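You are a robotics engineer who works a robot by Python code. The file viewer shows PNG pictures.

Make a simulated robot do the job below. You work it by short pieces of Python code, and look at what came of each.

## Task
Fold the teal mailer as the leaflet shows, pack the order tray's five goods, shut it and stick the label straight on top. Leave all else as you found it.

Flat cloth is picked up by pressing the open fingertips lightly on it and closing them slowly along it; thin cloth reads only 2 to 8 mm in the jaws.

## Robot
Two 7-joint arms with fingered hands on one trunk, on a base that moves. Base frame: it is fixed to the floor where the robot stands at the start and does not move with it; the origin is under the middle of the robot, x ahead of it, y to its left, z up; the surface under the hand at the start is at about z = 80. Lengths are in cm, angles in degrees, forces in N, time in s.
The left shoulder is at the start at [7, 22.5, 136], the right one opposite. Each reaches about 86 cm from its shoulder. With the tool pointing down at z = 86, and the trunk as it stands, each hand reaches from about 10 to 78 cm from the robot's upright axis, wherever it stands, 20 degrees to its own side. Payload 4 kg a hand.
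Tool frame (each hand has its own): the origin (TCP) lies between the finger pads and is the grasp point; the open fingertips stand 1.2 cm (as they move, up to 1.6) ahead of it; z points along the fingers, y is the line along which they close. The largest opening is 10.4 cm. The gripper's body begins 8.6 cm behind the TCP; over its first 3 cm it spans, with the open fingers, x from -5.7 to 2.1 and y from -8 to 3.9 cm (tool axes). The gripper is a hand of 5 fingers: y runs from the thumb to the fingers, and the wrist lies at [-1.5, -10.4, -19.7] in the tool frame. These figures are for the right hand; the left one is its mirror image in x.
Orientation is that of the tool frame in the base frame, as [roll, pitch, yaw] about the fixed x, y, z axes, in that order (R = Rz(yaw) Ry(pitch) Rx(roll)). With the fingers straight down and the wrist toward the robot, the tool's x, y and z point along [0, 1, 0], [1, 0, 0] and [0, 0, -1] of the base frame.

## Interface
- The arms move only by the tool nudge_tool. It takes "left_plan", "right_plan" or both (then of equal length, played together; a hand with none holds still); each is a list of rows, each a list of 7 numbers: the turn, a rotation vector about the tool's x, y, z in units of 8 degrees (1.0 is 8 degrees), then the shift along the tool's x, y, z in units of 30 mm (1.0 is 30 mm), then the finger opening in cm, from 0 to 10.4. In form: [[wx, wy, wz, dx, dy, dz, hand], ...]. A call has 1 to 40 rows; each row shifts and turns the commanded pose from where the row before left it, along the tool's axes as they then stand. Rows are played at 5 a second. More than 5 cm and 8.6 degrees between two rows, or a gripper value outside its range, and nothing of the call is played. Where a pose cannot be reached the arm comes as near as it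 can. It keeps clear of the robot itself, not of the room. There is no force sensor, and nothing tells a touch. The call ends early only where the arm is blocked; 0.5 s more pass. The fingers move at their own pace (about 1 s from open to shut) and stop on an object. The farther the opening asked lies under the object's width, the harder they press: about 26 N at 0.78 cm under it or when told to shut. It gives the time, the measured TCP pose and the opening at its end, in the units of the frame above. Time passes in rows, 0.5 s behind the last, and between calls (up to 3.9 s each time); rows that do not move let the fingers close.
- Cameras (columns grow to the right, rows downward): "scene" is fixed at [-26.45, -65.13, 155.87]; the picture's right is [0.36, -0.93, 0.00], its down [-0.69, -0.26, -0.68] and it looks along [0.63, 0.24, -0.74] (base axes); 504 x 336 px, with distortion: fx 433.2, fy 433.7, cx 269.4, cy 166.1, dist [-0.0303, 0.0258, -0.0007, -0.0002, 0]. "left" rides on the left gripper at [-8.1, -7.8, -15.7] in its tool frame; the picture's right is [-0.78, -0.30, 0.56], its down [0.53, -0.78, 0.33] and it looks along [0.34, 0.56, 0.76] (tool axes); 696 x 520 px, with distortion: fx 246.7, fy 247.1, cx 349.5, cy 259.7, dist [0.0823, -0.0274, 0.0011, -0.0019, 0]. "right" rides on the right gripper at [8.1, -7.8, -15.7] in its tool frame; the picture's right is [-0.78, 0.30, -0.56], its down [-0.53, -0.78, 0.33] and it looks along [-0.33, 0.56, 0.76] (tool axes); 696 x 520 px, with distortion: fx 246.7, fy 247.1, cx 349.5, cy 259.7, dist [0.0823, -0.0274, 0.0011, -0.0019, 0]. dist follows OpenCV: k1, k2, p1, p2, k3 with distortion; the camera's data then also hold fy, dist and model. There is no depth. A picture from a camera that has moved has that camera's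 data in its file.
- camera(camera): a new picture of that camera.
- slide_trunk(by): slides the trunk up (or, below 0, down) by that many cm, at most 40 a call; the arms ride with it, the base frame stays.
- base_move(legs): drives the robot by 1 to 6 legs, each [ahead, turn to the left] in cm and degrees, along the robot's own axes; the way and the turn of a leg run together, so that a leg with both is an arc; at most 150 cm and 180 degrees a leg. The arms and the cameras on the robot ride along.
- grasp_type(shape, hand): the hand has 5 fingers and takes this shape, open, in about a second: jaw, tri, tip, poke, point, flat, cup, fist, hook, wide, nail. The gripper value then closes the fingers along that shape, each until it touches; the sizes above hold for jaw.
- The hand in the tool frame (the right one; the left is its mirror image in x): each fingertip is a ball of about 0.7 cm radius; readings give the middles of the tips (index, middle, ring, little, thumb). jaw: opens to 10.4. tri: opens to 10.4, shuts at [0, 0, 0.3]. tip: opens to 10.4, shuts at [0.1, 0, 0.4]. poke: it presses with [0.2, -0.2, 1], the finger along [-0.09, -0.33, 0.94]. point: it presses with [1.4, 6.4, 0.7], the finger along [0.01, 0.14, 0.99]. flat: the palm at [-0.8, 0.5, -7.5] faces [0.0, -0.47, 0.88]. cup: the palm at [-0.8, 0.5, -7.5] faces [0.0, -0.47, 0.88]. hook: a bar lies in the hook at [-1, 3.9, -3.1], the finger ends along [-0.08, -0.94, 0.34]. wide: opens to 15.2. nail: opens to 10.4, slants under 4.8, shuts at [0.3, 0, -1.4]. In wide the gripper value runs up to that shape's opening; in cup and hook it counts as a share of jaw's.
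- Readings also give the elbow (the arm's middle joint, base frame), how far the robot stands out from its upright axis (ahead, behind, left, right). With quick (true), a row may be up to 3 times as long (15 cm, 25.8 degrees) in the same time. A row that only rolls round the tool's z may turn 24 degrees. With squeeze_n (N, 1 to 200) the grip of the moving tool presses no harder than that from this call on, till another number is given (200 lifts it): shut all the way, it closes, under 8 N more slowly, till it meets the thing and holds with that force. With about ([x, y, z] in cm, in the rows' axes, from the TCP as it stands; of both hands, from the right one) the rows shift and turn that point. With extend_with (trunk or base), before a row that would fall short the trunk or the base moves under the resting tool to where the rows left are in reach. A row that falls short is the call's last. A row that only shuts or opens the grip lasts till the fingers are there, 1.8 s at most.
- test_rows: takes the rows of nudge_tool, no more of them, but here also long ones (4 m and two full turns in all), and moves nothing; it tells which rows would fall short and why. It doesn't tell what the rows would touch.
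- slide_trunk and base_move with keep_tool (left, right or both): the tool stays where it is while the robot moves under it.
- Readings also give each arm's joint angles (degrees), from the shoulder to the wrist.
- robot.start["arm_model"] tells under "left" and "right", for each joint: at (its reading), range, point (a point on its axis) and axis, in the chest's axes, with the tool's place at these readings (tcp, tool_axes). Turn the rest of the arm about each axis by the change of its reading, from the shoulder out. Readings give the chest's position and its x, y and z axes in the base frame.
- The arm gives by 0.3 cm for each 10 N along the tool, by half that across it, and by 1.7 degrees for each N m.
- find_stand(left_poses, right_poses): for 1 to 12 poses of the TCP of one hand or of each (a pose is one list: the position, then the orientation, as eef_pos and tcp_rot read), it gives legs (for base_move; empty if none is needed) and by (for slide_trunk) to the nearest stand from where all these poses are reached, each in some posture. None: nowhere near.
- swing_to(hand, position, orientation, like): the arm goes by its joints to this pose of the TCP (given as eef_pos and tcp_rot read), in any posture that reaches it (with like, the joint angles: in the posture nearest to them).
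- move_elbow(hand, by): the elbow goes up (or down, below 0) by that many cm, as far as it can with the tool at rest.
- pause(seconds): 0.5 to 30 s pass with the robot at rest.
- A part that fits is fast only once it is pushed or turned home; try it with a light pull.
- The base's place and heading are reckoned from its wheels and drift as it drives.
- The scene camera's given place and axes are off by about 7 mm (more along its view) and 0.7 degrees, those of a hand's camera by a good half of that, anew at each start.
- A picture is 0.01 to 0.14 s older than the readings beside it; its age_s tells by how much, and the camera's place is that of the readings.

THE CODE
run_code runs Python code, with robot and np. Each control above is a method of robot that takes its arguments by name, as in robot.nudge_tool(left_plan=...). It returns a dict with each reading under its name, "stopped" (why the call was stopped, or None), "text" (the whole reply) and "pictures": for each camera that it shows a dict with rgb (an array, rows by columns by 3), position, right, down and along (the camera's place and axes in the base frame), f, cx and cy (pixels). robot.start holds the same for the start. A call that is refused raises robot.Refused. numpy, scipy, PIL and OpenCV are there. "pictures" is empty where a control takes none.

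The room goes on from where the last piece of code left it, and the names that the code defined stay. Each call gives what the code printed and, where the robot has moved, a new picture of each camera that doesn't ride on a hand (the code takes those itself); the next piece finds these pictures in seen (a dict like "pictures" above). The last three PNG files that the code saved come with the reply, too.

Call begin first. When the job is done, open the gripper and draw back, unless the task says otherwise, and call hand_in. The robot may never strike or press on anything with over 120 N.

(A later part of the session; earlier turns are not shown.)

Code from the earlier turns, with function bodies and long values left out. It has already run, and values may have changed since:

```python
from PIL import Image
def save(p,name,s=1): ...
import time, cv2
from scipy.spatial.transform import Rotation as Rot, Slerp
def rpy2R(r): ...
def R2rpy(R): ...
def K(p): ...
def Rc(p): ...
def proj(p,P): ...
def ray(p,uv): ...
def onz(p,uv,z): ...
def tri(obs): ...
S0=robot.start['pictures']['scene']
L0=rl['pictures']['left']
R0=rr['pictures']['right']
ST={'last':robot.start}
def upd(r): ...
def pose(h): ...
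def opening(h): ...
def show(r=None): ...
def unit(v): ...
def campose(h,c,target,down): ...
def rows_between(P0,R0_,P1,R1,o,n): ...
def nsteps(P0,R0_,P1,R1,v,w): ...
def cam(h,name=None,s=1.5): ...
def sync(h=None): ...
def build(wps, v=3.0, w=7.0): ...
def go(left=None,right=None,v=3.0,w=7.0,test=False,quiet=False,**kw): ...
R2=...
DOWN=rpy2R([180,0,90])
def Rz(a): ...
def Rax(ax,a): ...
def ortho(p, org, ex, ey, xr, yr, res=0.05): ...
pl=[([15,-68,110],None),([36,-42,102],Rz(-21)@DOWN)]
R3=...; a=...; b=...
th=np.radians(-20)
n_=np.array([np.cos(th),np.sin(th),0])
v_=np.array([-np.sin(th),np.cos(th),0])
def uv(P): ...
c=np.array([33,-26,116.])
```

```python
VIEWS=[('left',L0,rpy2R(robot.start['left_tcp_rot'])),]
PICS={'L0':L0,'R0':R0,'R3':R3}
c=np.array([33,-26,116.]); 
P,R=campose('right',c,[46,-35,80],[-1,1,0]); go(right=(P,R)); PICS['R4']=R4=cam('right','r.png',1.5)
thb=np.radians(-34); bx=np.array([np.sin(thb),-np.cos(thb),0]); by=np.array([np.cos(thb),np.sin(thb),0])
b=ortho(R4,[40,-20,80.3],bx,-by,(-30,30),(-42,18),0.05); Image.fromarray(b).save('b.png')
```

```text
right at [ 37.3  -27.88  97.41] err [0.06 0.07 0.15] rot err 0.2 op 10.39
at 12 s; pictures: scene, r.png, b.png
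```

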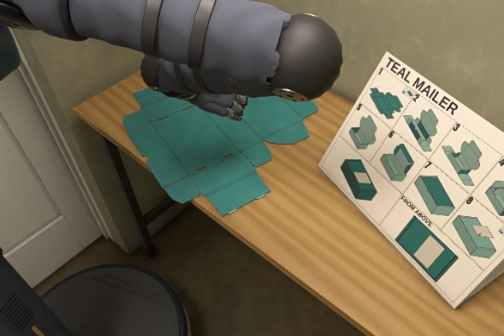

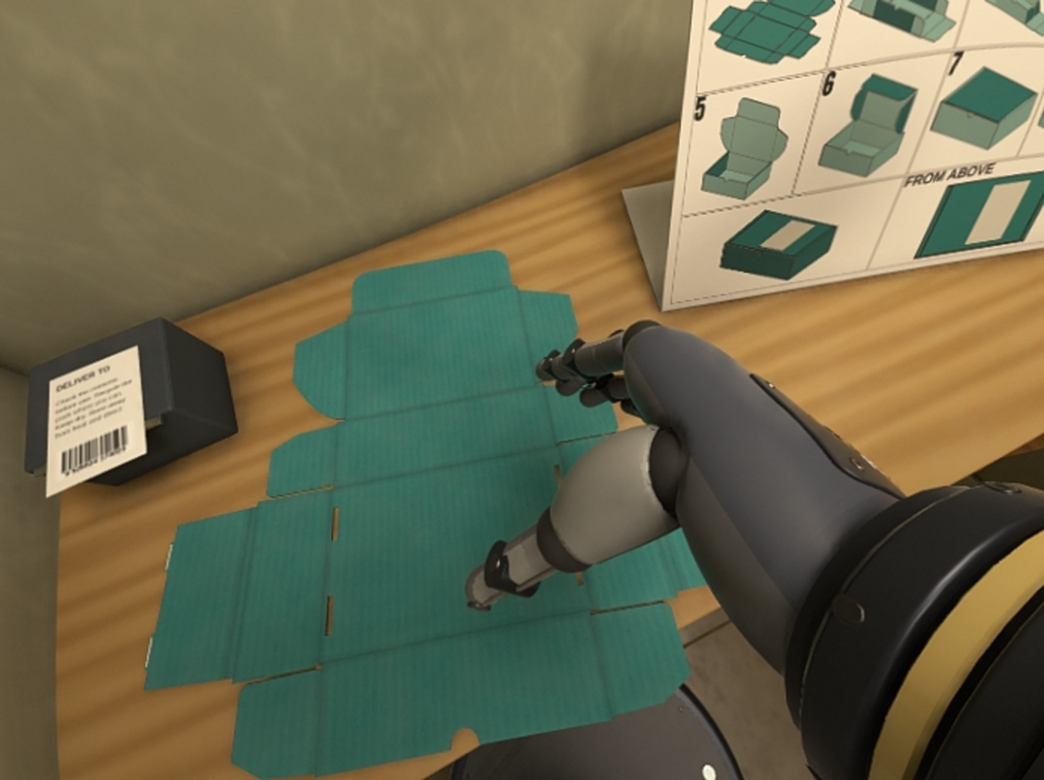

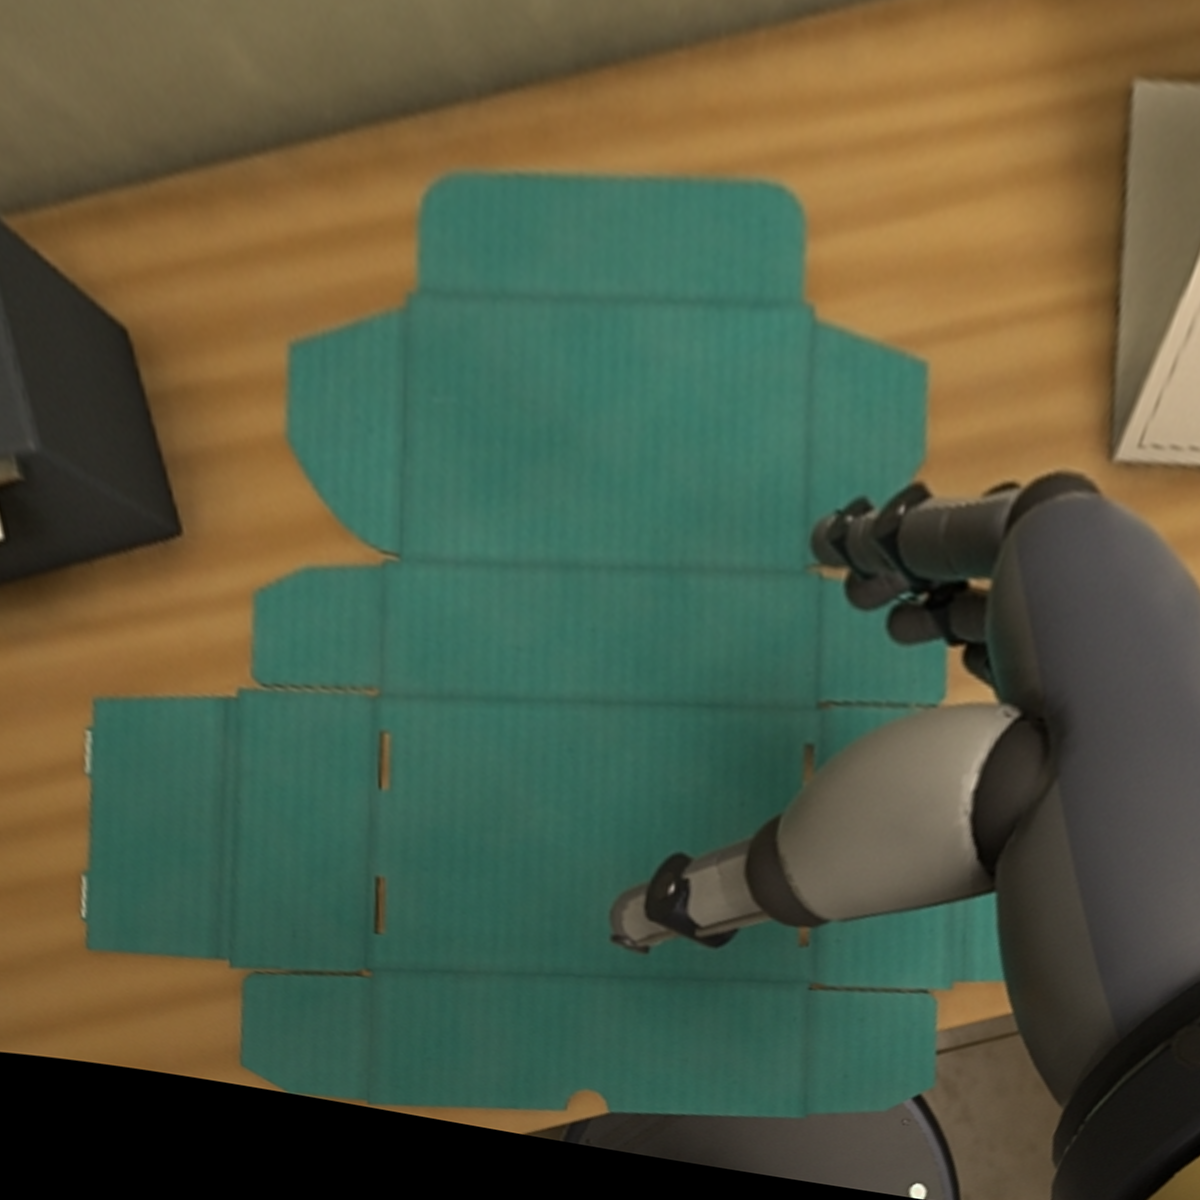

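```python
AM=robot.start['arm_model']
def chest():
    r=ST['last']; return np.array(r['chest position'],float),np.array(r['chest axes'],float).T
def fk(h,q,ch=None):
    m=AM[h]; R=np.eye(3); t=np.zeros(3); pts=[];axs=[]
    for i in range(7):
        p=np.array(m['point'][i]);a=unit(m['axis'][i]); pts.append(R@p+t); axs.append(R@a)
        Ri=Rax(a,q[i]-m['at'][i]); t=t+R@(p-Ri@p); R=R@Ri
    c,A=ch or chest()
    return c+A@(R@np.array(m['tcp'])+t),A@R@np.array(m['tool_axes']).T,np.array(pts)@A.T+c,np.array(axs)@A.T
P,R,pts,_=fk('right',ST['last']['right_joint angles']); print(P,R2rpy(R),pts); show()
from scipy.optimize import least_squares
def iks(h,P,R,n=30,ch=None,seed=0):
    rng=np.random.default_rng(seed); lo,hi=np.array(AM[h]['range']).T; out=[]
    def f(q):
        p,r,_,_=fk(h,q,ch); return np.r_[p-P,np.degrees(Rot.from_matrix(R.T@r).as_rotvec())*0.3]
    for i in range(n):
        s=least_squares(f,lo+(hi-lo)*rng.uniform(.1,.9,7),bounds=(lo+1,hi-1),max_nfev=40)
        if s.cost<0.01: out.append((float(np.min(np.minimum(s.x-lo,hi-s.x))),s.x,fk(h,s.x,ch)[2][3]))
    return sorted(out,key=lambda a:-a[0])
c=np.array([8,-52,112.])
P,R=campose('right',c,[-20,-60,60],[0,1,0]); print(P,R2rpy(R))
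for dn in([0,1,0],[0,-1,0],[1,0,0],[1,1,0],[1,-1,0]):
    P,R=campose('right',c,[-20,-60,60],dn); print(dn,P,R2rpy(R)); go(right=[([25,-50,98],None),(P,R)],test=True)
```

```text
[ 37.16 -28.03  97.32] [-163.85  -35.4    18.71] [[  6.94 -15.55 136.  ]
 [  6.94 -22.55 136.  ]
 [  8.47 -32.17 134.22]
 [ 13.15 -54.15 128.48]
 [ 16.85 -46.51 122.98]
 [ 22.55 -28.17 114.27]
 [ 26.   -29.07 110.09]]
t 12.2 stopped: None
  left [56.14, -3.18, 110.32] [-179.9, 0.1, 90.0] op 10.37 jaw q [47.8, 1.9, -49.7, 95.5, 9.6, -101.1, 51.0] el [32.55, 21.97, 114.92]
  right [37.3, -27.88, 97.41] [-163.8, -35.4, 18.8] op 10.39 jaw q [40.6, 76.3, -95.3, 136.8, -4.0, -70.0, 167.9] el [13.03, -53.9, 128.37]
[ -1.02 -51.16  94.94] [-165.41    0.77  -29.02]
[0, 1, 0] [ -1.02 -51.16  94.94] [-165.41    0.77  -29.02]
TEST every row is in reach
[0, -1, 0] [ -0.85 -57.94  95.89] [-116.77  -36.59  134.28]
TEST every row is in reach
[1, 0, 0] [  2.09 -54.94  93.85] [-167.07  -41.12 -114.74]
TEST every row is in reach
[1, 1, 0] [  1.09 -52.2   93.97] [-174.8   -17.94  -66.  ]
TEST every row is in reach
[1, -1, 0] [  1.07 -57.25  94.75] [-137.54  -48.3  -176.44]
TEST every row is in reach
at 12 s; pictures: scene
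```

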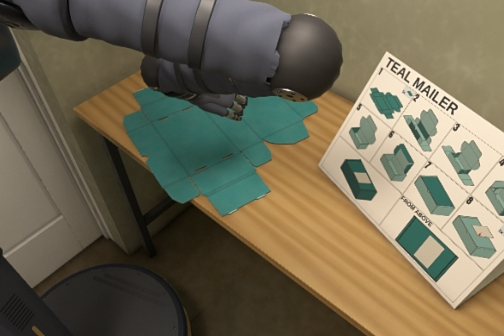

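```python
P,R=campose('right',[10,-52,114],[-20,-65,70],[0.3,1,0]); print(P,R2rpy(R))
pl=[([25,-50,99],Rz(-40)@DOWN),(P,R)]
if go(right=pl,test=True):
    go(right=pl); show(); R5=cam('right','r.png',1.5)
```

```text
[  0.01 -53.33  97.52] [-177.74   -3.63  -38.17]
TEST every row is in reach
right at [  0.18 -53.35  97.67] err [ 0.17 -0.02  0.15] rot err 0.2 op 10.39
t 17.0 stopped: None
  left [56.09, -3.18, 110.35] [-179.9, 0.1, 89.9] op 10.37 jaw q [48.1, 1.8, -49.6, 95.6, 9.8, -101.5, 50.9] el [32.21, 21.91, 114.91]
  right [0.18, -53.35, 97.67] [-177.7, -3.5, -38.0] op 10.39 jaw q [54.1, 126.1, -130.5, 134.9, 22.5, -62.3, 172.2] el [-8.24, -49.94, 145.75]
at 17 s; pictures: scene, r.png
```

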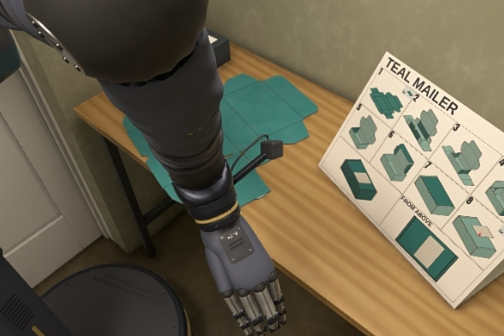

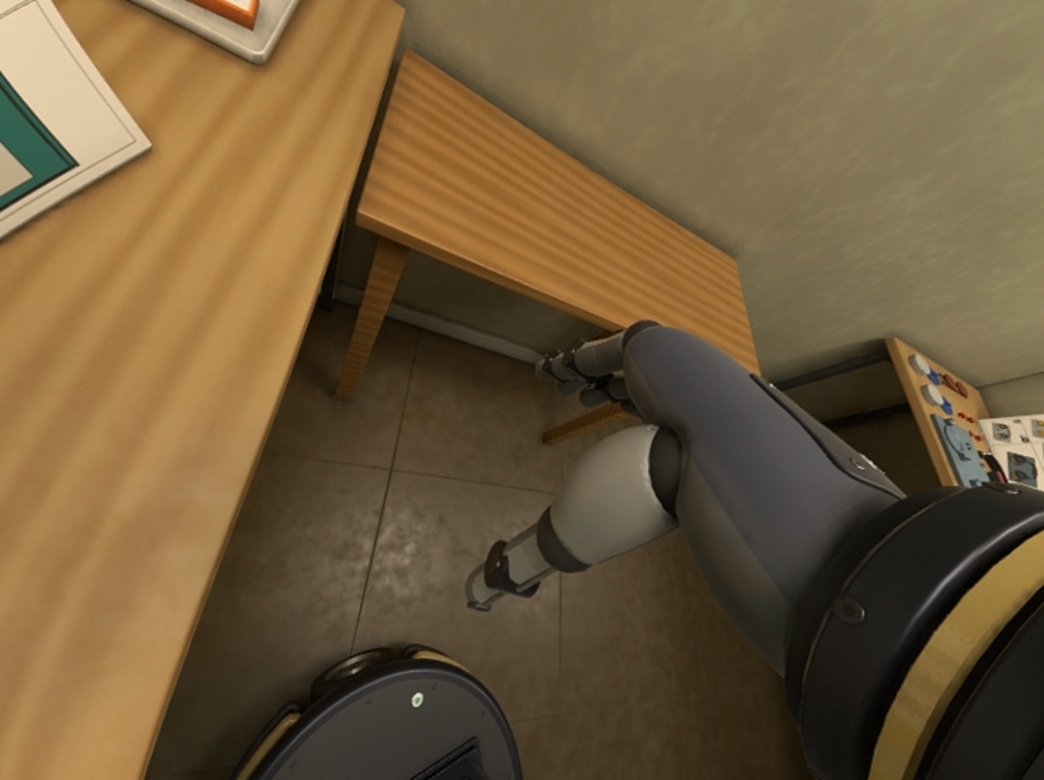

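```python
go(right=[([25,-50,99],Rz(-40)@DOWN),([36,-36,100],DOWN)])
r=upd(robot.base_move(legs=[[-10,0],[0,-55],[11.5,0],[0,35]])); sync(); print(r['text'])
L1=cam('left','l.png'); R6=cam('right','r.png')
```

```text
right at [ 36.13 -36.07  99.99] err [ 0.13 -0.07 -0.01] rot err 0.2 op 10.39
clock: 27.6
left_eef_pos: [47.49, -32.68, 110.18]
left_tcp_rot: [-179.9, -0.1, 69.3]
left_opening: 10.38
left_shape: jaw
left_fingertips: [[-0.59, 5.8, 0.36], [1.11, 5.88, 0.37], [2.77, 5.95, -0.09], [4.31, 5.66, -1.88], [0.02, -5.86, 0.26]]
left_joint angles: [48.0, 1.8, -49.6, 95.7, 9.7, -101.4, 50.9]
left_elbow: [34.71, -0.6, 114.76]
right_eef_pos: [17.21, -56.36, 99.93]
right_tcp_rot: [-179.9, -0.1, 69.3]
right_opening: 10.39
right_shape: jaw
right_fingertips: [[0.63, 5.8, 0.33], [-1.09, 5.85, 0.4], [-2.74, 5.99, 0.03], [-4.32, 5.69, -1.87], [0.0, -5.92, 0.21]]
right_joint angles: [41.8, 94.7, -83.1, 133.6, 18.2, -40.1, 76.5]
right_elbow: [-16.99, -63.96, 136.69]
trunk travel left (down, up): [-85.4, 8.6]
robot x, y, heading: [-3.9, -9.49, -21.1]
stands out: [63.6, 27.0, 30.8, 62.4]
chest position: [-3.79, -9.9, 135.86]
chest axes: [[0.935, -0.3547, 0.0003], [0.3547, 0.935, 0.0006], [-0.0005, -0.0005, 1.0]]
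at 28 s; pictures: scene, l.png, r.png
```

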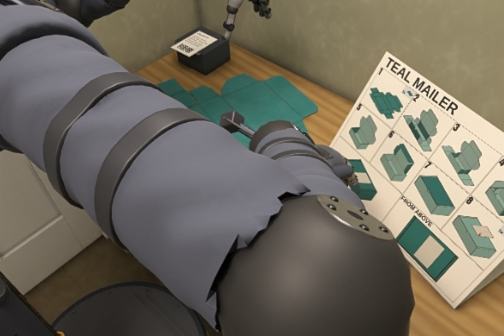

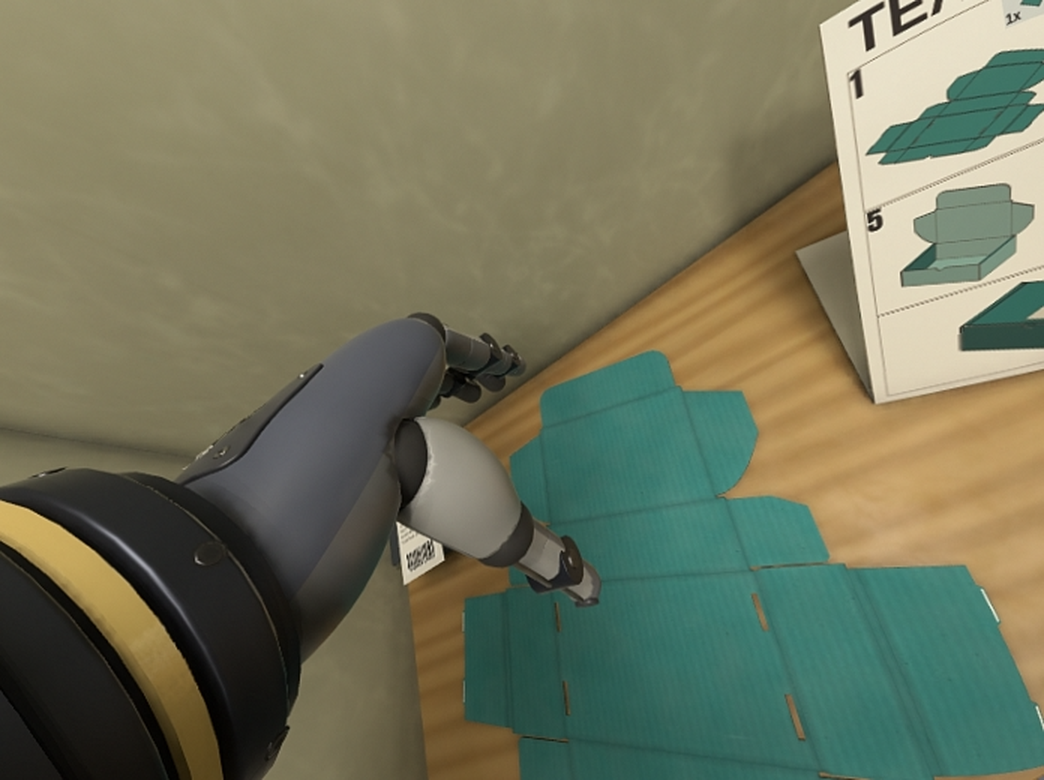

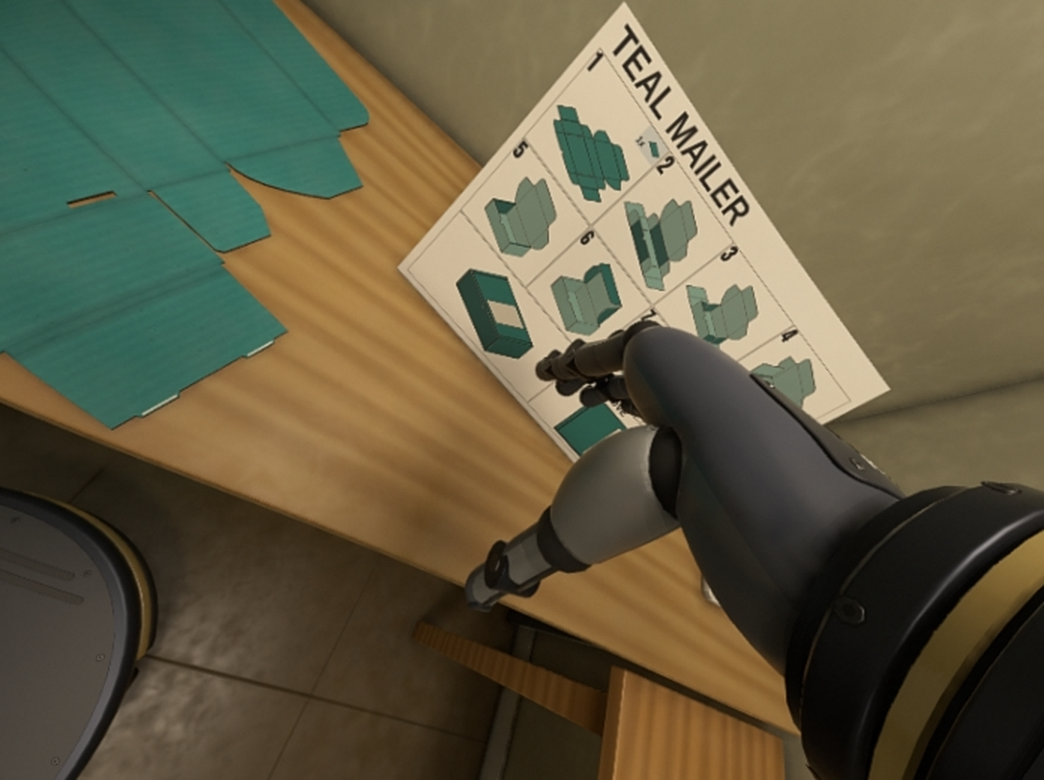

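```python
TW=Rz(20)
def pose(h):
    r=ST['last']; return TW@np.array(r[h+'_eef_pos'],float), TW@rpy2R(r[h+'_tcp_rot'])
def chest():
    r=ST['last']; return TW@np.array(r['chest position'],float),TW@np.array(r['chest axes'],float).T
def show(r=None):
    r=ST['last']
    print('t',r['clock'],'stopped:',r['stopped'],'chest',chest()[0])
    for h in('left','right'):
        P,R=pose(h)
        print(' ',h,P,R2rpy(R).round(1),'op',r[h+'_opening'],r[h+'_shape'],'q',np.round(r[h+'_joint angles']),'el',TW@np.array(r[h+'_elbow']))
def tips(h):
    P,R=pose(h); return np.array(ST['last'][h+'_fingertips'])@R.T+P
CAL={h:np.zeros(6) for h in('left','right','scene')}
def recal(p,c=None):
    c=CAL[p['h']] if c is None else c
    M=Rot.from_rotvec(np.radians(c[3:])).as_matrix()@p['R0']
    q=dict(p); q['position']=p['p0']+c[:3]@p['R0']; q['right'],q['down'],q['along']=M; return q
def wrap(p,h):
    q=dict(p); q['h']=h; q['p0']=TW@np.array(p['position'],float); M=Rc(p)@TW.T; U,_,Vt=np.linalg.svd(M); q['R0']=U@Vt
    return recal(q)
def cam(h,name=None,s=1.5):
    p=wrap(robot.camera(camera=h)['pictures'][h],h)
    if name: save(p,name,s)
    return p
sync(); show()
CV=[wrap(L1,'left'),wrap(R6,'right')]
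r=upd(robot.move_elbow(hand='right',by=-15)); sync(); show()
def look(h,c,t,dn,name=None,via=[]):
    P,R=campose(h,c,t,dn); pl=via+[(P,R)]
    if go(**{h:pl},test=True):
        go(**{h:pl}); return cam(h,name)
    print(P,R2rpy(R))
go(left=([45,8,104],DOWN)); CV.append(cam('left','l.png')); show()
go(right=([42,-30,98],DOWN)); CV.append(cam('right','r.png')); show()
```

```text
t 27.6 stopped: None chest [ -0.18 -10.6  135.86]
  left [ 55.8  -14.47 110.18] [-179.9   -0.1   89.3] op 10.38 jaw q [  48.    2.  -50.   96.   10. -101.   51.] el [ 32.82  11.31 114.76]
  right [ 35.45 -47.07  99.93] [-179.9   -0.1   89.3] op 10.39 jaw q [ 42.  95. -83. 134.  18. -40.  76.] el [  5.91 -65.91 136.69]
t 30.0 stopped: None chest [ -0.12 -10.44 135.94]
  left [ 55.92 -14.38 110.19] [-179.8   -0.1   89.3] op 10.38 jaw q [  48.    2.  -50.   96.   10. -102.   51.] el [ 32.38  11.19 114.9 ]
  right [ 35.5  -47.06  99.9 ] [-179.8   -0.1   89.3] op 10.39 jaw q [ 108.   99. -145.  134.   24.  -43.   65.] el [  3.36 -65.89 132.92]
left at [ 45.08   8.1  103.84] err [ 0.08  0.1  -0.16] rot err 0.4 op 10.38
t 32.3 stopped: None chest [ -0.08 -10.46 135.8 ]
  left [ 45.08   8.1  103.84] [179.8   0.2  89.7] op 10.38 jaw q [ 24.  46. -41. 131.  22. -88.  56.] el [ 18.52  34.74 114.9 ]
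  right [ 35.37 -46.89  99.96] [-179.9   -0.1   89.3] op 10.39 jaw q [ 108.   99. -145.  134.   24.  -43.   64.] el [  3.36 -65.89 132.92]
right at [ 42.05 -29.8   98.05] err [0.05 0.2  0.05] rot err 0.3 op 10.39
t 34.1 stopped: None chest [ -0.09 -10.38 135.93]
  left [ 45.22   8.1  103.89] [179.9   0.2  89.7] op 10.38 jaw q [ 24.  46. -41. 131.  22. -88.  55.] el [ 18.57  34.64 114.65]
  right [ 42.05 -29.8   98.05] [-179.9    0.    89.7] op 10.39 jaw q [  79.   54. -118.  130.   19.  -68.   99.] el [ 26.35 -58.95 130.72]
at 34 s; pictures: scene, l.png, r.png
```

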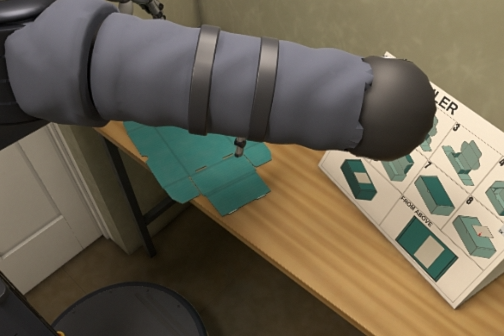

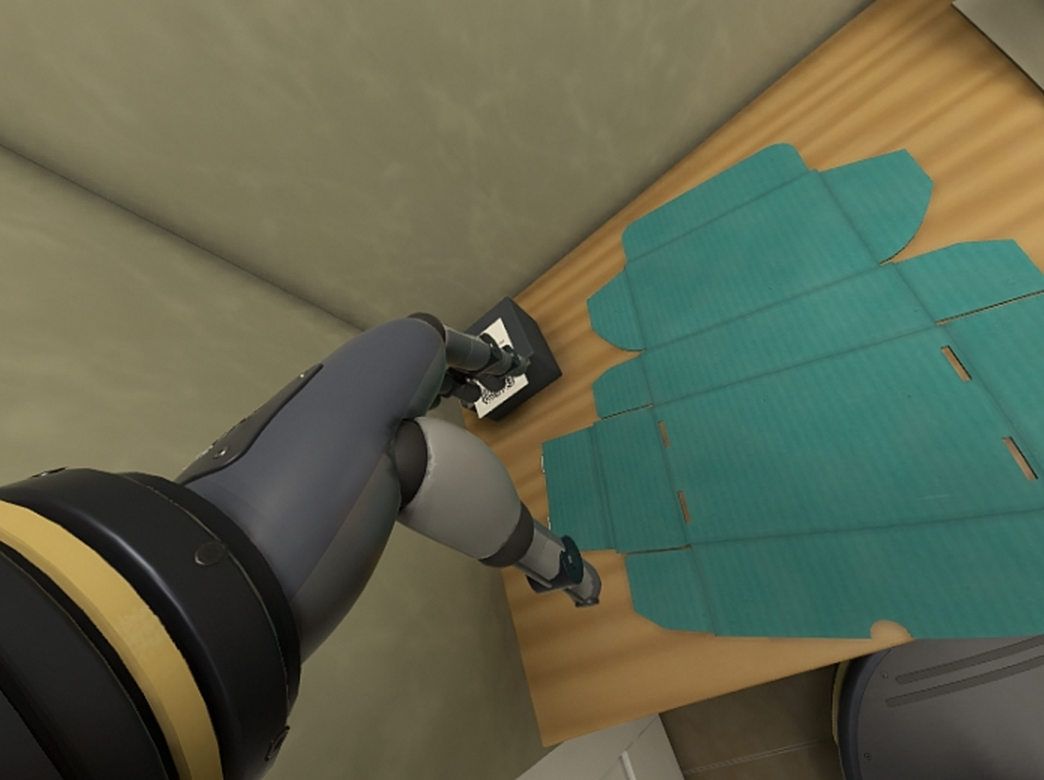

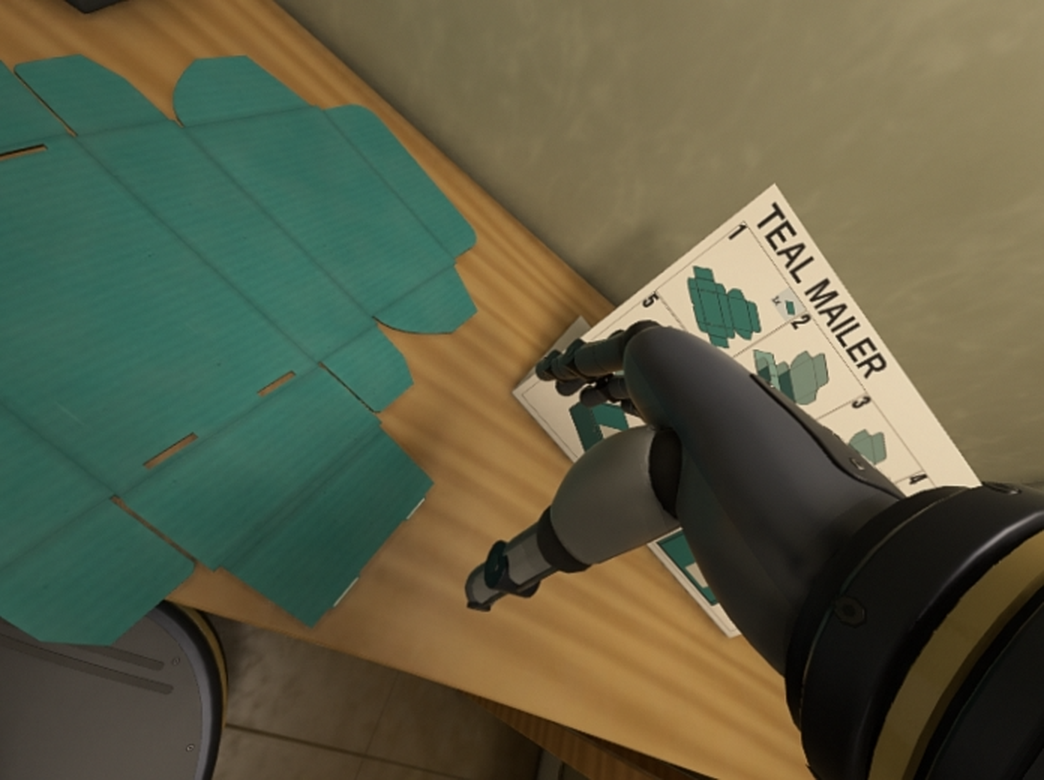

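```python
def tool(yaw=0,tilt=0,side=0):
    # yaw: heading of tool y from +u; tilt>0: fingers swing forward (toward tool y); side: roll about heading (+: fingers swing to the left)
    return Rz(yaw)@Rax([1,0,0],side)@Rax([0,1,0],-tilt)@DOWN
for h,pl in (('right',([46,-24,92],tool(-30,0))),('right',([44,-24,91],tool(20,10))),('right',([38,-28,88],tool(10,35))),('right',([55,-24,92],tool(0,-10))),('right',([40,-36,96],tool(0,0)))):
    if go(**{h:pl},test=True): go(**{h:pl}); CV.append(cam(h)); show()
save(CV[-3],'r.png',2)
for h,pl in (('left',([47,3,94],tool(20,0))),('left',([46,4,92],tool(-10,5))),('left',([42,4,89],tool(0,30))),('left',([50,0,96],tool(30,-10)))):
    if go(**{h:pl},test=True): go(**{h:pl}); CV.append(cam(h)); show()
save(CV[-2],'l.png',2)
```

```text
TEST every row is in reach
right at [ 45.95 -23.91  92.28] err [-0.05  0.09  0.28] rot err 0.1 op 10.39
t 35.6 stopped: None chest [ -0.12 -10.34 136.15]
  left [ 45.18   8.08 103.91] [179.9   0.1  89.7] op 10.38 jaw q [ 24.  46. -41. 131.  22. -88.  55.] el [ 18.53  34.57 115.11]
  right [ 45.95 -23.91  92.28] [180.    0.   60.1] op 10.39 jaw q [  66.   31. -108.  109.   26.  -89.  123.] el [ 32.82 -48.74 123.66]
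TEST every row is in reach
right at [ 43.87 -23.96  91.13] err [-0.13  0.04  0.13] rot err 0.4 op 10.39
t 37.7 stopped: None chest [ -0.09 -10.41 136.09]
  left [ 45.11   8.08 104.06] [179.8   0.1  89.7] op 10.38 jaw q [ 24.  46. -41. 131.  22. -88.  55.] el [ 18.75  34.85 114.76]
  right [ 43.87 -23.96  91.13] [169.7   0.  109.7] op 10.39 jaw q [  69.   45. -123.  117.   -8.  -53.  102.] el [ 28.53 -55.39 126.35]
TEST every row is in reach
right at [ 37.91 -27.96  88.15] err [-0.09  0.04  0.15] rot err 0.4 op 10.39
t 39.3 stopped: None chest [ -0.13 -10.6  135.87]
  left [ 45.07   8.06 103.84] [179.9   0.1  89.7] op 10.38 jaw q [ 24.  46. -41. 131.  22. -89.  55.] el [ 18.41  34.49 114.88]
  right [ 37.91 -27.96  88.15] [144.7   0.  100.3] op 10.39 jaw q [  44.   48. -123.  111.  -56.  -78.  125.] el [ 21.58 -56.43 118.09]
TEST every row is in reach
right at [ 54.93 -24.02  92.38] err [-0.07 -0.02  0.38] rot err 0.2 op 10.4
t 41.3 stopped: None chest [ -0.13 -10.39 135.96]
  left [ 45.05   8.02 103.97] [179.8   0.1  89.7] op 10.38 jaw q [ 24.  46. -41. 131.  22. -88.  55.] el [ 18.48  34.52 115.12]
  right [ 54.93 -24.02  92.38] [-170.2    0.    90. ] op 10.4 jaw q [  77.   31. -112.   91.   46.  -54.   81.] el [ 34.62 -48.77 128.47]
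TEST every row is in reach
right at [ 39.97 -36.08  96.  ] err [-0.03 -0.08 -0.  ] rot err 0.2 op 10.4
t 43.3 stopped: None chest [ -0.18 -10.48 136.18]
  left [ 45.2    8.06 103.91] [-180.     0.    89.7] op 10.38 jaw q [ 24.  46. -41. 131.  22. -88.  55.] el [ 18.57  34.94 114.86]
  right [ 39.97 -36.08  96.  ] [179.9   0.1  89.9] op 10.4 jaw q [  73.   67. -118.  129.   11.  -58.   95.] el [ 20.06 -62.89 131.  ]
TEST every row is in reach
left at [46.92  2.95 93.99] err [-0.08 -0.05 -0.01] rot err 0.0 op 10.38
t 44.6 stopped: None chest [ -0.16 -10.39 135.9 ]
  left [46.92  2.95 93.99] [180.   0. 110.] op 10.38 jaw q [ 21.  28. -51. 113.  -2. -93.  72.] el [ 19.21  25.94 108.04]
  right [ 40.   -36.05  96.05] [179.9   0.1  89.8] op 10.4 jaw q [  74.   67. -118.  130.   12.  -59.   94.] el [ 20.02 -62.96 131.07]
TEST every row is in reach
left at [46.04  4.15 91.93] err [ 0.04  0.15 -0.07] rot err 0.3 op 10.38
t 46.0 stopped: None chest [ -0.14 -10.4  135.9 ]
  left [46.04  4.15 91.93] [174.8  -0.2  79.9] op 10.38 jaw q [ 18.  43. -54. 116.   5. -63.  56.] el [ 16.72  33.01 112.14]
  right [ 39.99 -36.06  96.03] [179.9   0.1  89.8] op 10.4 jaw q [  74.   67. -118.  130.   12.  -59.   94.] el [ 20.02 -62.96 131.07]
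TEST every row is in reach
left at [41.83  3.92 89.09] err [-0.17 -0.08  0.09] rot err 0.1 op 10.38
t 47.2 stopped: None chest [ -0.31 -10.35 136.04]
  left [41.83  3.92 89.09] [149.9   0.1  90. ] op 10.38 jaw q [ -5.  37. -53. 112. -52. -55.  88.] el [  6.29  30.38 108.43]
  right [ 39.92 -36.09  96.05] [179.9   0.1  89.8] op 10.4 jaw q [  74.   67. -118.  130.   12.  -59.   94.] el [ 20.01 -62.8  130.79]
TEST every row is in reach
left at [50.05 -0.23 95.95] err [ 0.05 -0.23 -0.05] rot err 0.2 op 10.38
t 49.4 stopped: None chest [ -0.28 -10.46 135.88]
  left [50.05 -0.23 95.95] [-170.     0.   120.2] op 10.38 jaw q [  23.   12.  -37.  103.   -2. -104.   65.] el [ 21.43  17.54 106.73]
  right [ 39.96 -36.08  96.02] [179.9   0.1  89.8] op 10.4 jaw q [  74.   67. -118.  130.   12.  -59.   94.] el [ 19.93 -63.1  130.87]
at 49 s; pictures: scene, r.png, l.png
```

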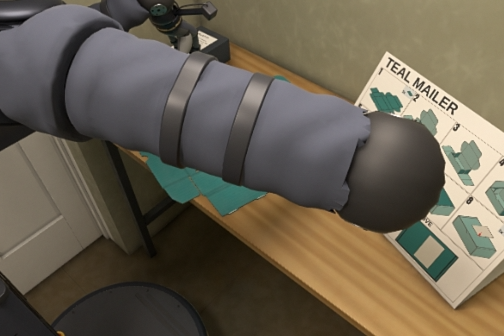

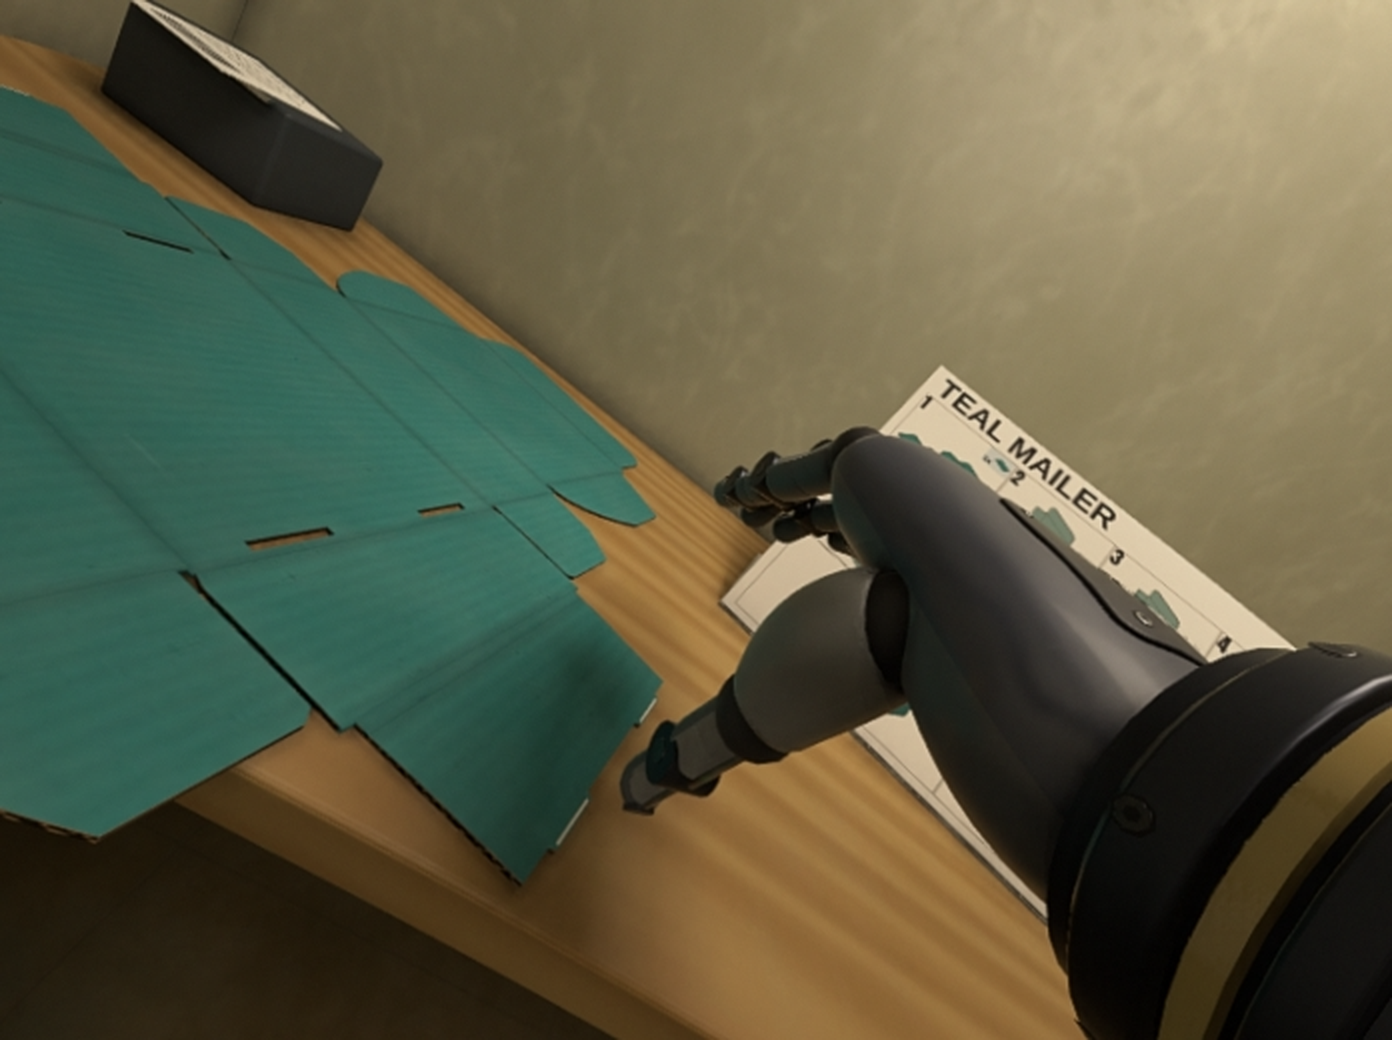

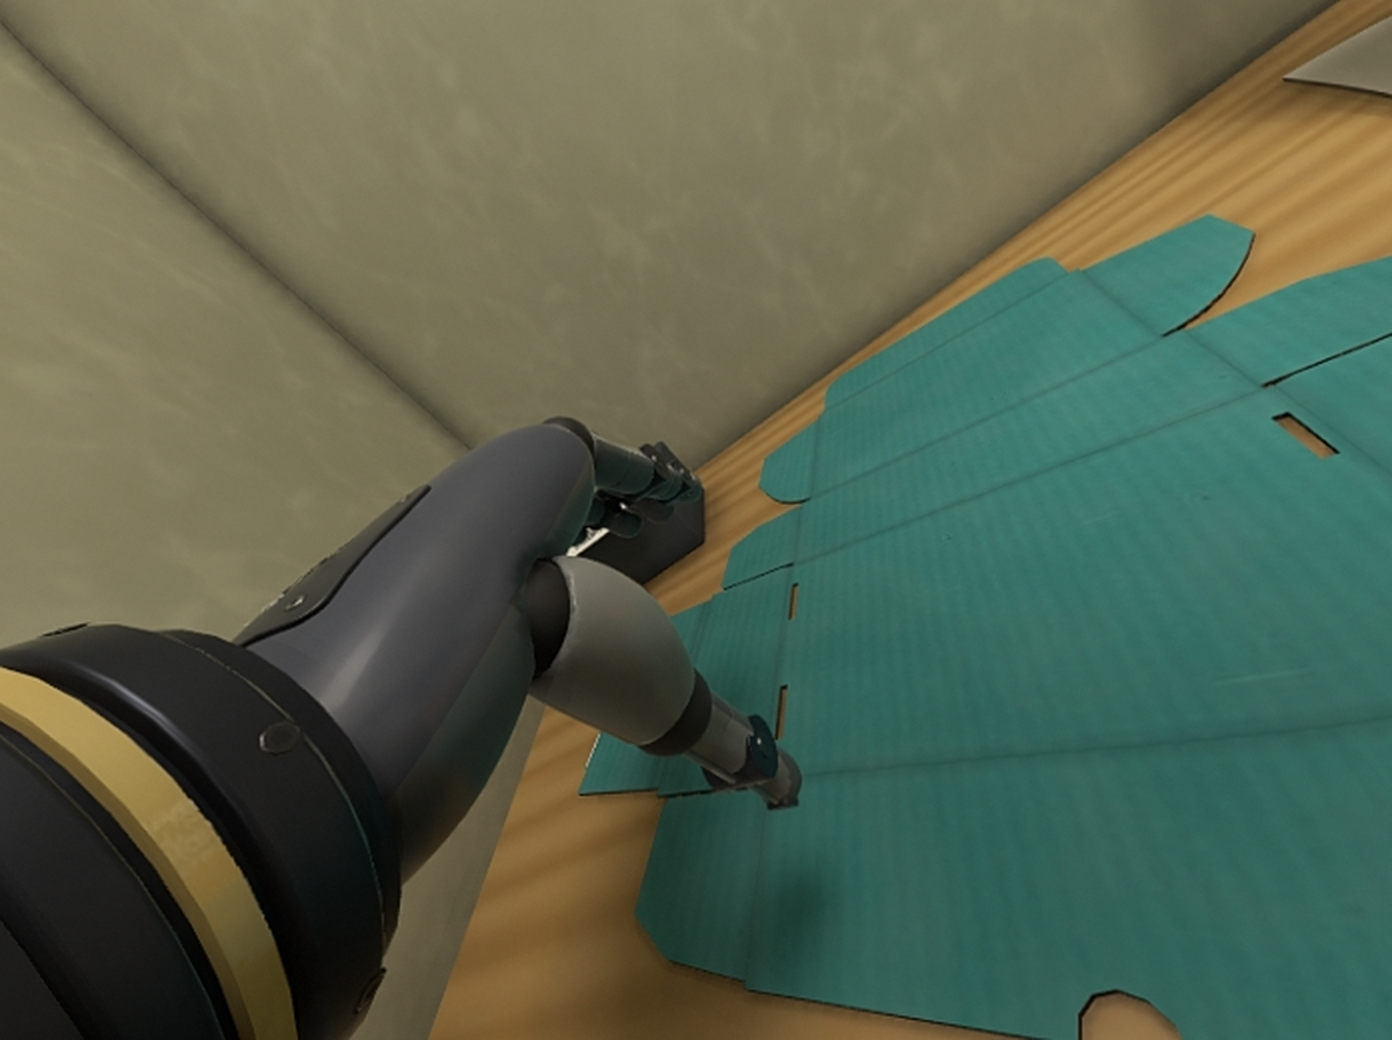

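```python
from skimage import measure
```

```text
Traceback (most recent call last):
  File "code16", line 2, in <module>
    from skimage import measure
ModuleNotFoundError: No module named 'skimage'
at 49 s; pictures: none, as the robot has not moved
```

```python
def tealness(rgb):
    f=cv2.GaussianBlur(rgb.astype('f'),(0,0),0.6); return (f[...,1]-f[...,0])/(f[...,1]+f[...,0]+12)
def edgepts(p,thr=0.06,wood=True,minarea=800):
    f=cv2.GaussianBlur(p['rgb'].astype('f'),(0,0),0.6); t=tealness(p['rgb']); m=(t>0.12).astype('uint8')
    n,lab,st,_=cv2.connectedComponentsWithStats(m); m=np.isin(lab,[i for i in range(1,n) if st[i,4]>minarea]).astype('uint8')
    cs,_=cv2.findContours(m,cv2.RETR_LIST,cv2.CHAIN_APPROX_NONE); pts=np.vstack([c[:,0] for c in cs]).astype('f')
    ms=cv2.GaussianBlur(m.astype('f'),(0,0),1.5); gx=cv2.Sobel(ms,cv2.CV_32F,1,0); gy=cv2.Sobel(ms,cv2.CV_32F,0,1)
    I=pts.astype(int); N=-np.c_[gx[I[:,1],I[:,0]],gy[I[:,1],I[:,0]]]; N/=np.linalg.norm(N,axis=1,keepdims=True)+1e-9
    s=np.arange(-3,4.01,0.25); Q=pts[:,None]+N[:,None]*s[None,:,None]
    g=cv2.remap(f[...,1]-f[...,0],Q[...,0].astype('f'),Q[...,1].astype('f'),cv2.INTER_LINEAR)
    out=[]
    for i in range(len(pts)):
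        a,b=g[i,0],g[i,-1]
        if a<15 or (wood and b>-25) or not(4<pts[i,0]<m.shape[1]-5 and 4<pts[i,1]<m.shape[0]-5): continue
        mid=(a+b)/2 if not wood else a*0.5
        mid=(a+b)/2
        k=np.argmax(g[i]<mid)
        if k==0: continue
        fr=(g[i,k-1]-mid)/(g[i,k-1]-g[i,k]); out.append(np.r_[pts[i]+N[i]*(s[k-1]+0.25*fr),N[i]])
    return np.array(out)
EP=[edgepts(p) for p in CV]; print([len(e) for e in EP])
# rough blank frame
def bframe(c,a): 
    a=np.radians(a); return np.array([c[0],c[1],0]),np.array([np.sin(a),-np.cos(a),0]),np.array([np.cos(a),np.sin(a),0])
O,ex,ey=bframe([43.6,-4.9],-15.5)
img=np.full((1100,1100,3),255,'uint8')
for p,e in zip(CV,EP):
    W=onz(p,e[:,:2],80.2)-O
    for w in W: cv2.circle(img,(int(550+20*w@ex),int(780-20*w@ey)),0,(255,0,0) if p['h']=='left' else (0,0,255),-1)
for k in range(-25,40,5):
    cv2.line(img,(550+20*k,0),(550+20*k,1099),(200,200,200));cv2.line(img,(0,780-20*k),(1099,780-20*k),(200,200,200))
Image.fromarray(img).save('a.png')
```

```text
[636, 477, 841, 592, 623, 675, 526, 839, 673, 740, 620, 567, 912]
at 49 s; pictures: a.png
```

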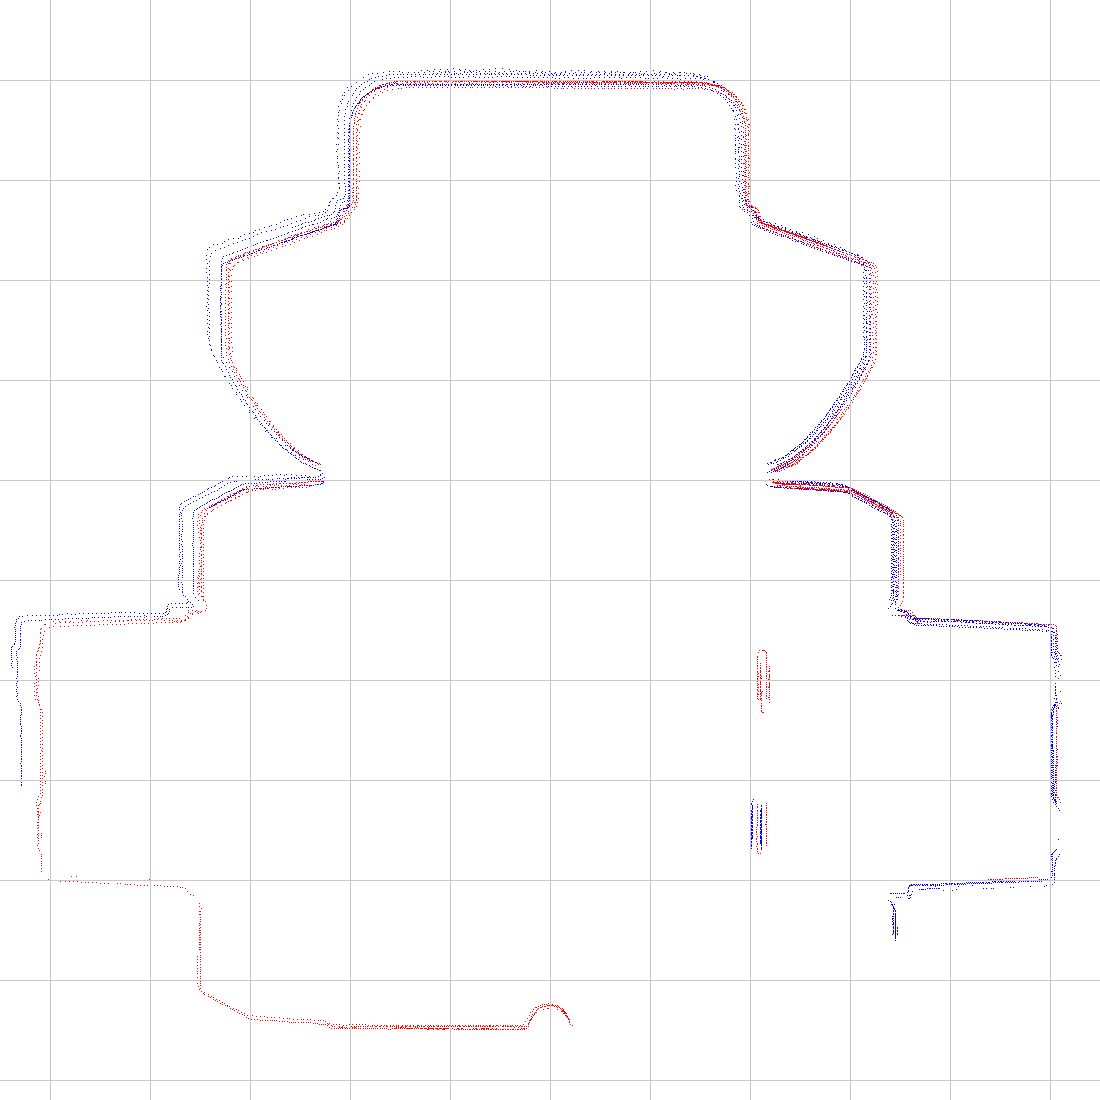

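```python
# outline params (right half), base centre origin
prm0=dict(hb=6.85,fw=13.6,ex=17.3,e1=13.3,e2=13.15,e3=11.75,ecx=15.0,sx=18.0,iy0=6.6,iy1=6.3,ix=25.15,dx=16.0,d1=19.9,d2=24.3,d3=26.4,lx=10.2,tx=9.6,ty=33.3,tr=2.0,bo=0.1,d4=14.2,dm=13.9,d5=16.0)
keys=list(prm0)
def segs(d):
    g=lambda k:d[k]; S=[]
    def add(pts): S.extend([(pts[i],pts[i+1]) for i in range(len(pts)-1)])
    add([(1.5,-g('fw')),(10.6,-g('fw'))])
    add([(11.5,-g('e1')),(g('ecx'),-g('e2')),(g('ex'),-g('e3')),(g('ex'),-7.6)])
    add([(g('ex'),7.6),(g('ex'),g('e3')+g('bo')),(g('ecx'),g('e2')+g('bo')),(11.5,g('e1')+g('bo'))])
    add([(18.6,-g('iy0')),(g('ix'),-g('iy1')),(g('ix'),g('iy1')),(18.6,g('iy0'))])
    add([(g('dx'),g('d1')),(g('dx'),g('d2')),(10.6,g('d3'))])
    r=g('tr'); add([(g('tx'),27.8)]+[(g('tx')-r+r*np.cos(a),g('ty')-r+r*np.sin(a)) for a in np.linspace(0,np.pi/2,6)]+[(0,g('ty'))])
    return np.array(S)
def sdist(Q,S):
    A=S[:,0];D=S[:,1]-A; L2=(D*D).sum(1); T=((Q[:,None]-A)*D).sum(2)/L2; Tc=np.clip(T,0,1); V=Q[:,None]-A-Tc[...,None]*D
    dd=(V*V).sum(2); k=dd.argmin(1); i=np.arange(len(Q)); return k,T[i,k],np.sqrt(dd[i,k])
RAYS=[]
for p,e in zip(CV,EP):
    e=e[::2]; RAYS.append(ray(p,e[:,:2])@Rc(p).T)
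def backp(x,i):
    p=CV[i]; c=x[4:10] if p['h']=='left' else x[10:16]; q=recal(p,c+x[16+len(keys)+6*i:16+len(keys)+6*i+6])
    d=RAYS[i]@Rc(q); o=q['position']; W=o+d*((x[3]-o[2])/d[:,2])[:,None]
    O,ex,ey=bframe(x[:2],x[2]); W=W-O; Q=np.c_[np.abs(W@ex),W@ey]
    return Q,np.abs(d[:,2])**1.5/(o[2]-x[3])*247, d
x=np.r_[45.0,-5.3,-15.6,80.4,np.zeros(12),[prm0[k] for k in keys],np.zeros(6*len(CV))]
for it,gate in enumerate((1.0,0.5,0.3,0.2)):
    S=segs(dict(zip(keys,x[16:]))); AS=[]
    for i in range(len(CV)):
        Q,w,d=backp(x,i); k,T,dd=sdist(Q,S); ok=(dd<gate)&(T>0.02)&(T<0.98)&~((Q[:,0]>24)&(np.abs(np.abs(Q[:,1])-3.7)<1.6)); AS.append((ok,k[ok]))
    def res(x):
        S=segs(dict(zip(keys,x[16:]))); D=S[:,1]-S[:,0]; N=np.c_[D[:,1],-D[:,0]]/np.linalg.norm(D,axis=1,keepdims=True); out=[]
        for i in range(len(CV)):
            Q,w,d=backp(x,i); ok,k=AS[i]; out.append(((Q[ok]-S[k,0])*N[k]).sum(1)*w[ok]*0.5)
        out+= [x[4:16]/np.tile([.3,.3,.3,.4,.4,.4],2), (x[16:16+len(keys)]-[prm0[k] for k in keys])/0.5, x[16+len(keys):]/np.tile([.04,.04,.04,.07,.07,.07],len(CV))]
        return np.concatenate(out)
    s=least_squares(res,x,loss='soft_l1',max_nfev=6); x=s.x; print(np.sqrt(np.mean(s.fun**2)),len(s.fun),x[:16])
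print({k:round(float(v),2) for k,v in zip(keys,x[16:])}); print(x[16+len(keys):].reshape(-1,6))
XC=x.copy()
```

```text
0.3204121436758794 3228 [ 44.75  -5.05 -15.35  80.22  -0.18   0.11   0.12   0.33   0.02   0.18
  -0.08  -0.05   0.14   0.1    0.14   0.37]
0.11299847055917414 3224 [ 44.73  -4.93 -15.34  80.2   -0.24   0.16   0.18   0.36   0.01   0.19
  -0.17  -0.08   0.09   0.1    0.16   0.38]
0.11287925566566014 3235 [ 44.74  -4.94 -15.34  80.2   -0.24   0.15   0.18   0.36   0.01   0.19
  -0.16  -0.08   0.1    0.09   0.17   0.38]
0.11286256593626047 3235 [ 44.74  -4.94 -15.34  80.2   -0.24   0.15   0.18   0.36   0.01   0.19
  -0.16  -0.08   0.1    0.09   0.17   0.38]
{'hb': 6.85, 'fw': 13.66, 'ex': 17.43, 'e1': 13.42, 'e2': 13.2, 'e3': 11.87, 'ecx': 14.94, 'sx': 18.0, 'iy0': 6.64, 'iy1': 6.32, 'ix': 25.35, 'dx': 16.04, 'd1': 19.9, 'd2': 24.4, 'd3': 26.35, 'lx': 10.2, 'tx': 9.72, 'ty': 33.31, 'tr': 2.25, 'bo': 0.02, 'd4': 14.2, 'dm': 13.9, 'd5': 16.0}
[[ 0.01  0.03 -0.01  0.06 -0.05 -0.03]
 [ 0.01 -0.01  0.02  0.01 -0.03  0.01]
 [-0.   -0.02 -0.02 -0.08 -0.02  0.06]
 [-0.03 -0.02 -0.   -0.04  0.08  0.  ]
 [ 0.01 -0.03  0.01 -0.04 -0.02 -0.03]
 [-0.03  0.04  0.    0.14  0.03 -0.  ]
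 [ 0.   -0.01  0.01 -0.01 -0.01  0.  ]
 [ 0.07  0.   -0.02 -0.01 -0.07 -0.  ]
 [-0.01  0.02 -0.02  0.02  0.03  0.02]
 [ 0.01 -0.    0.04  0.01  0.02  0.  ]
 [-0.02  0.02 -0.02  0.03  0.02 -0.01]
 [-0.01 -0.01  0.   -0.02  0.03  0.  ]
 [ 0.01 -0.    0.02 -0.01 -0.01  0.  ]]
at 49 s; pictures: none, as the robot has not moved
```

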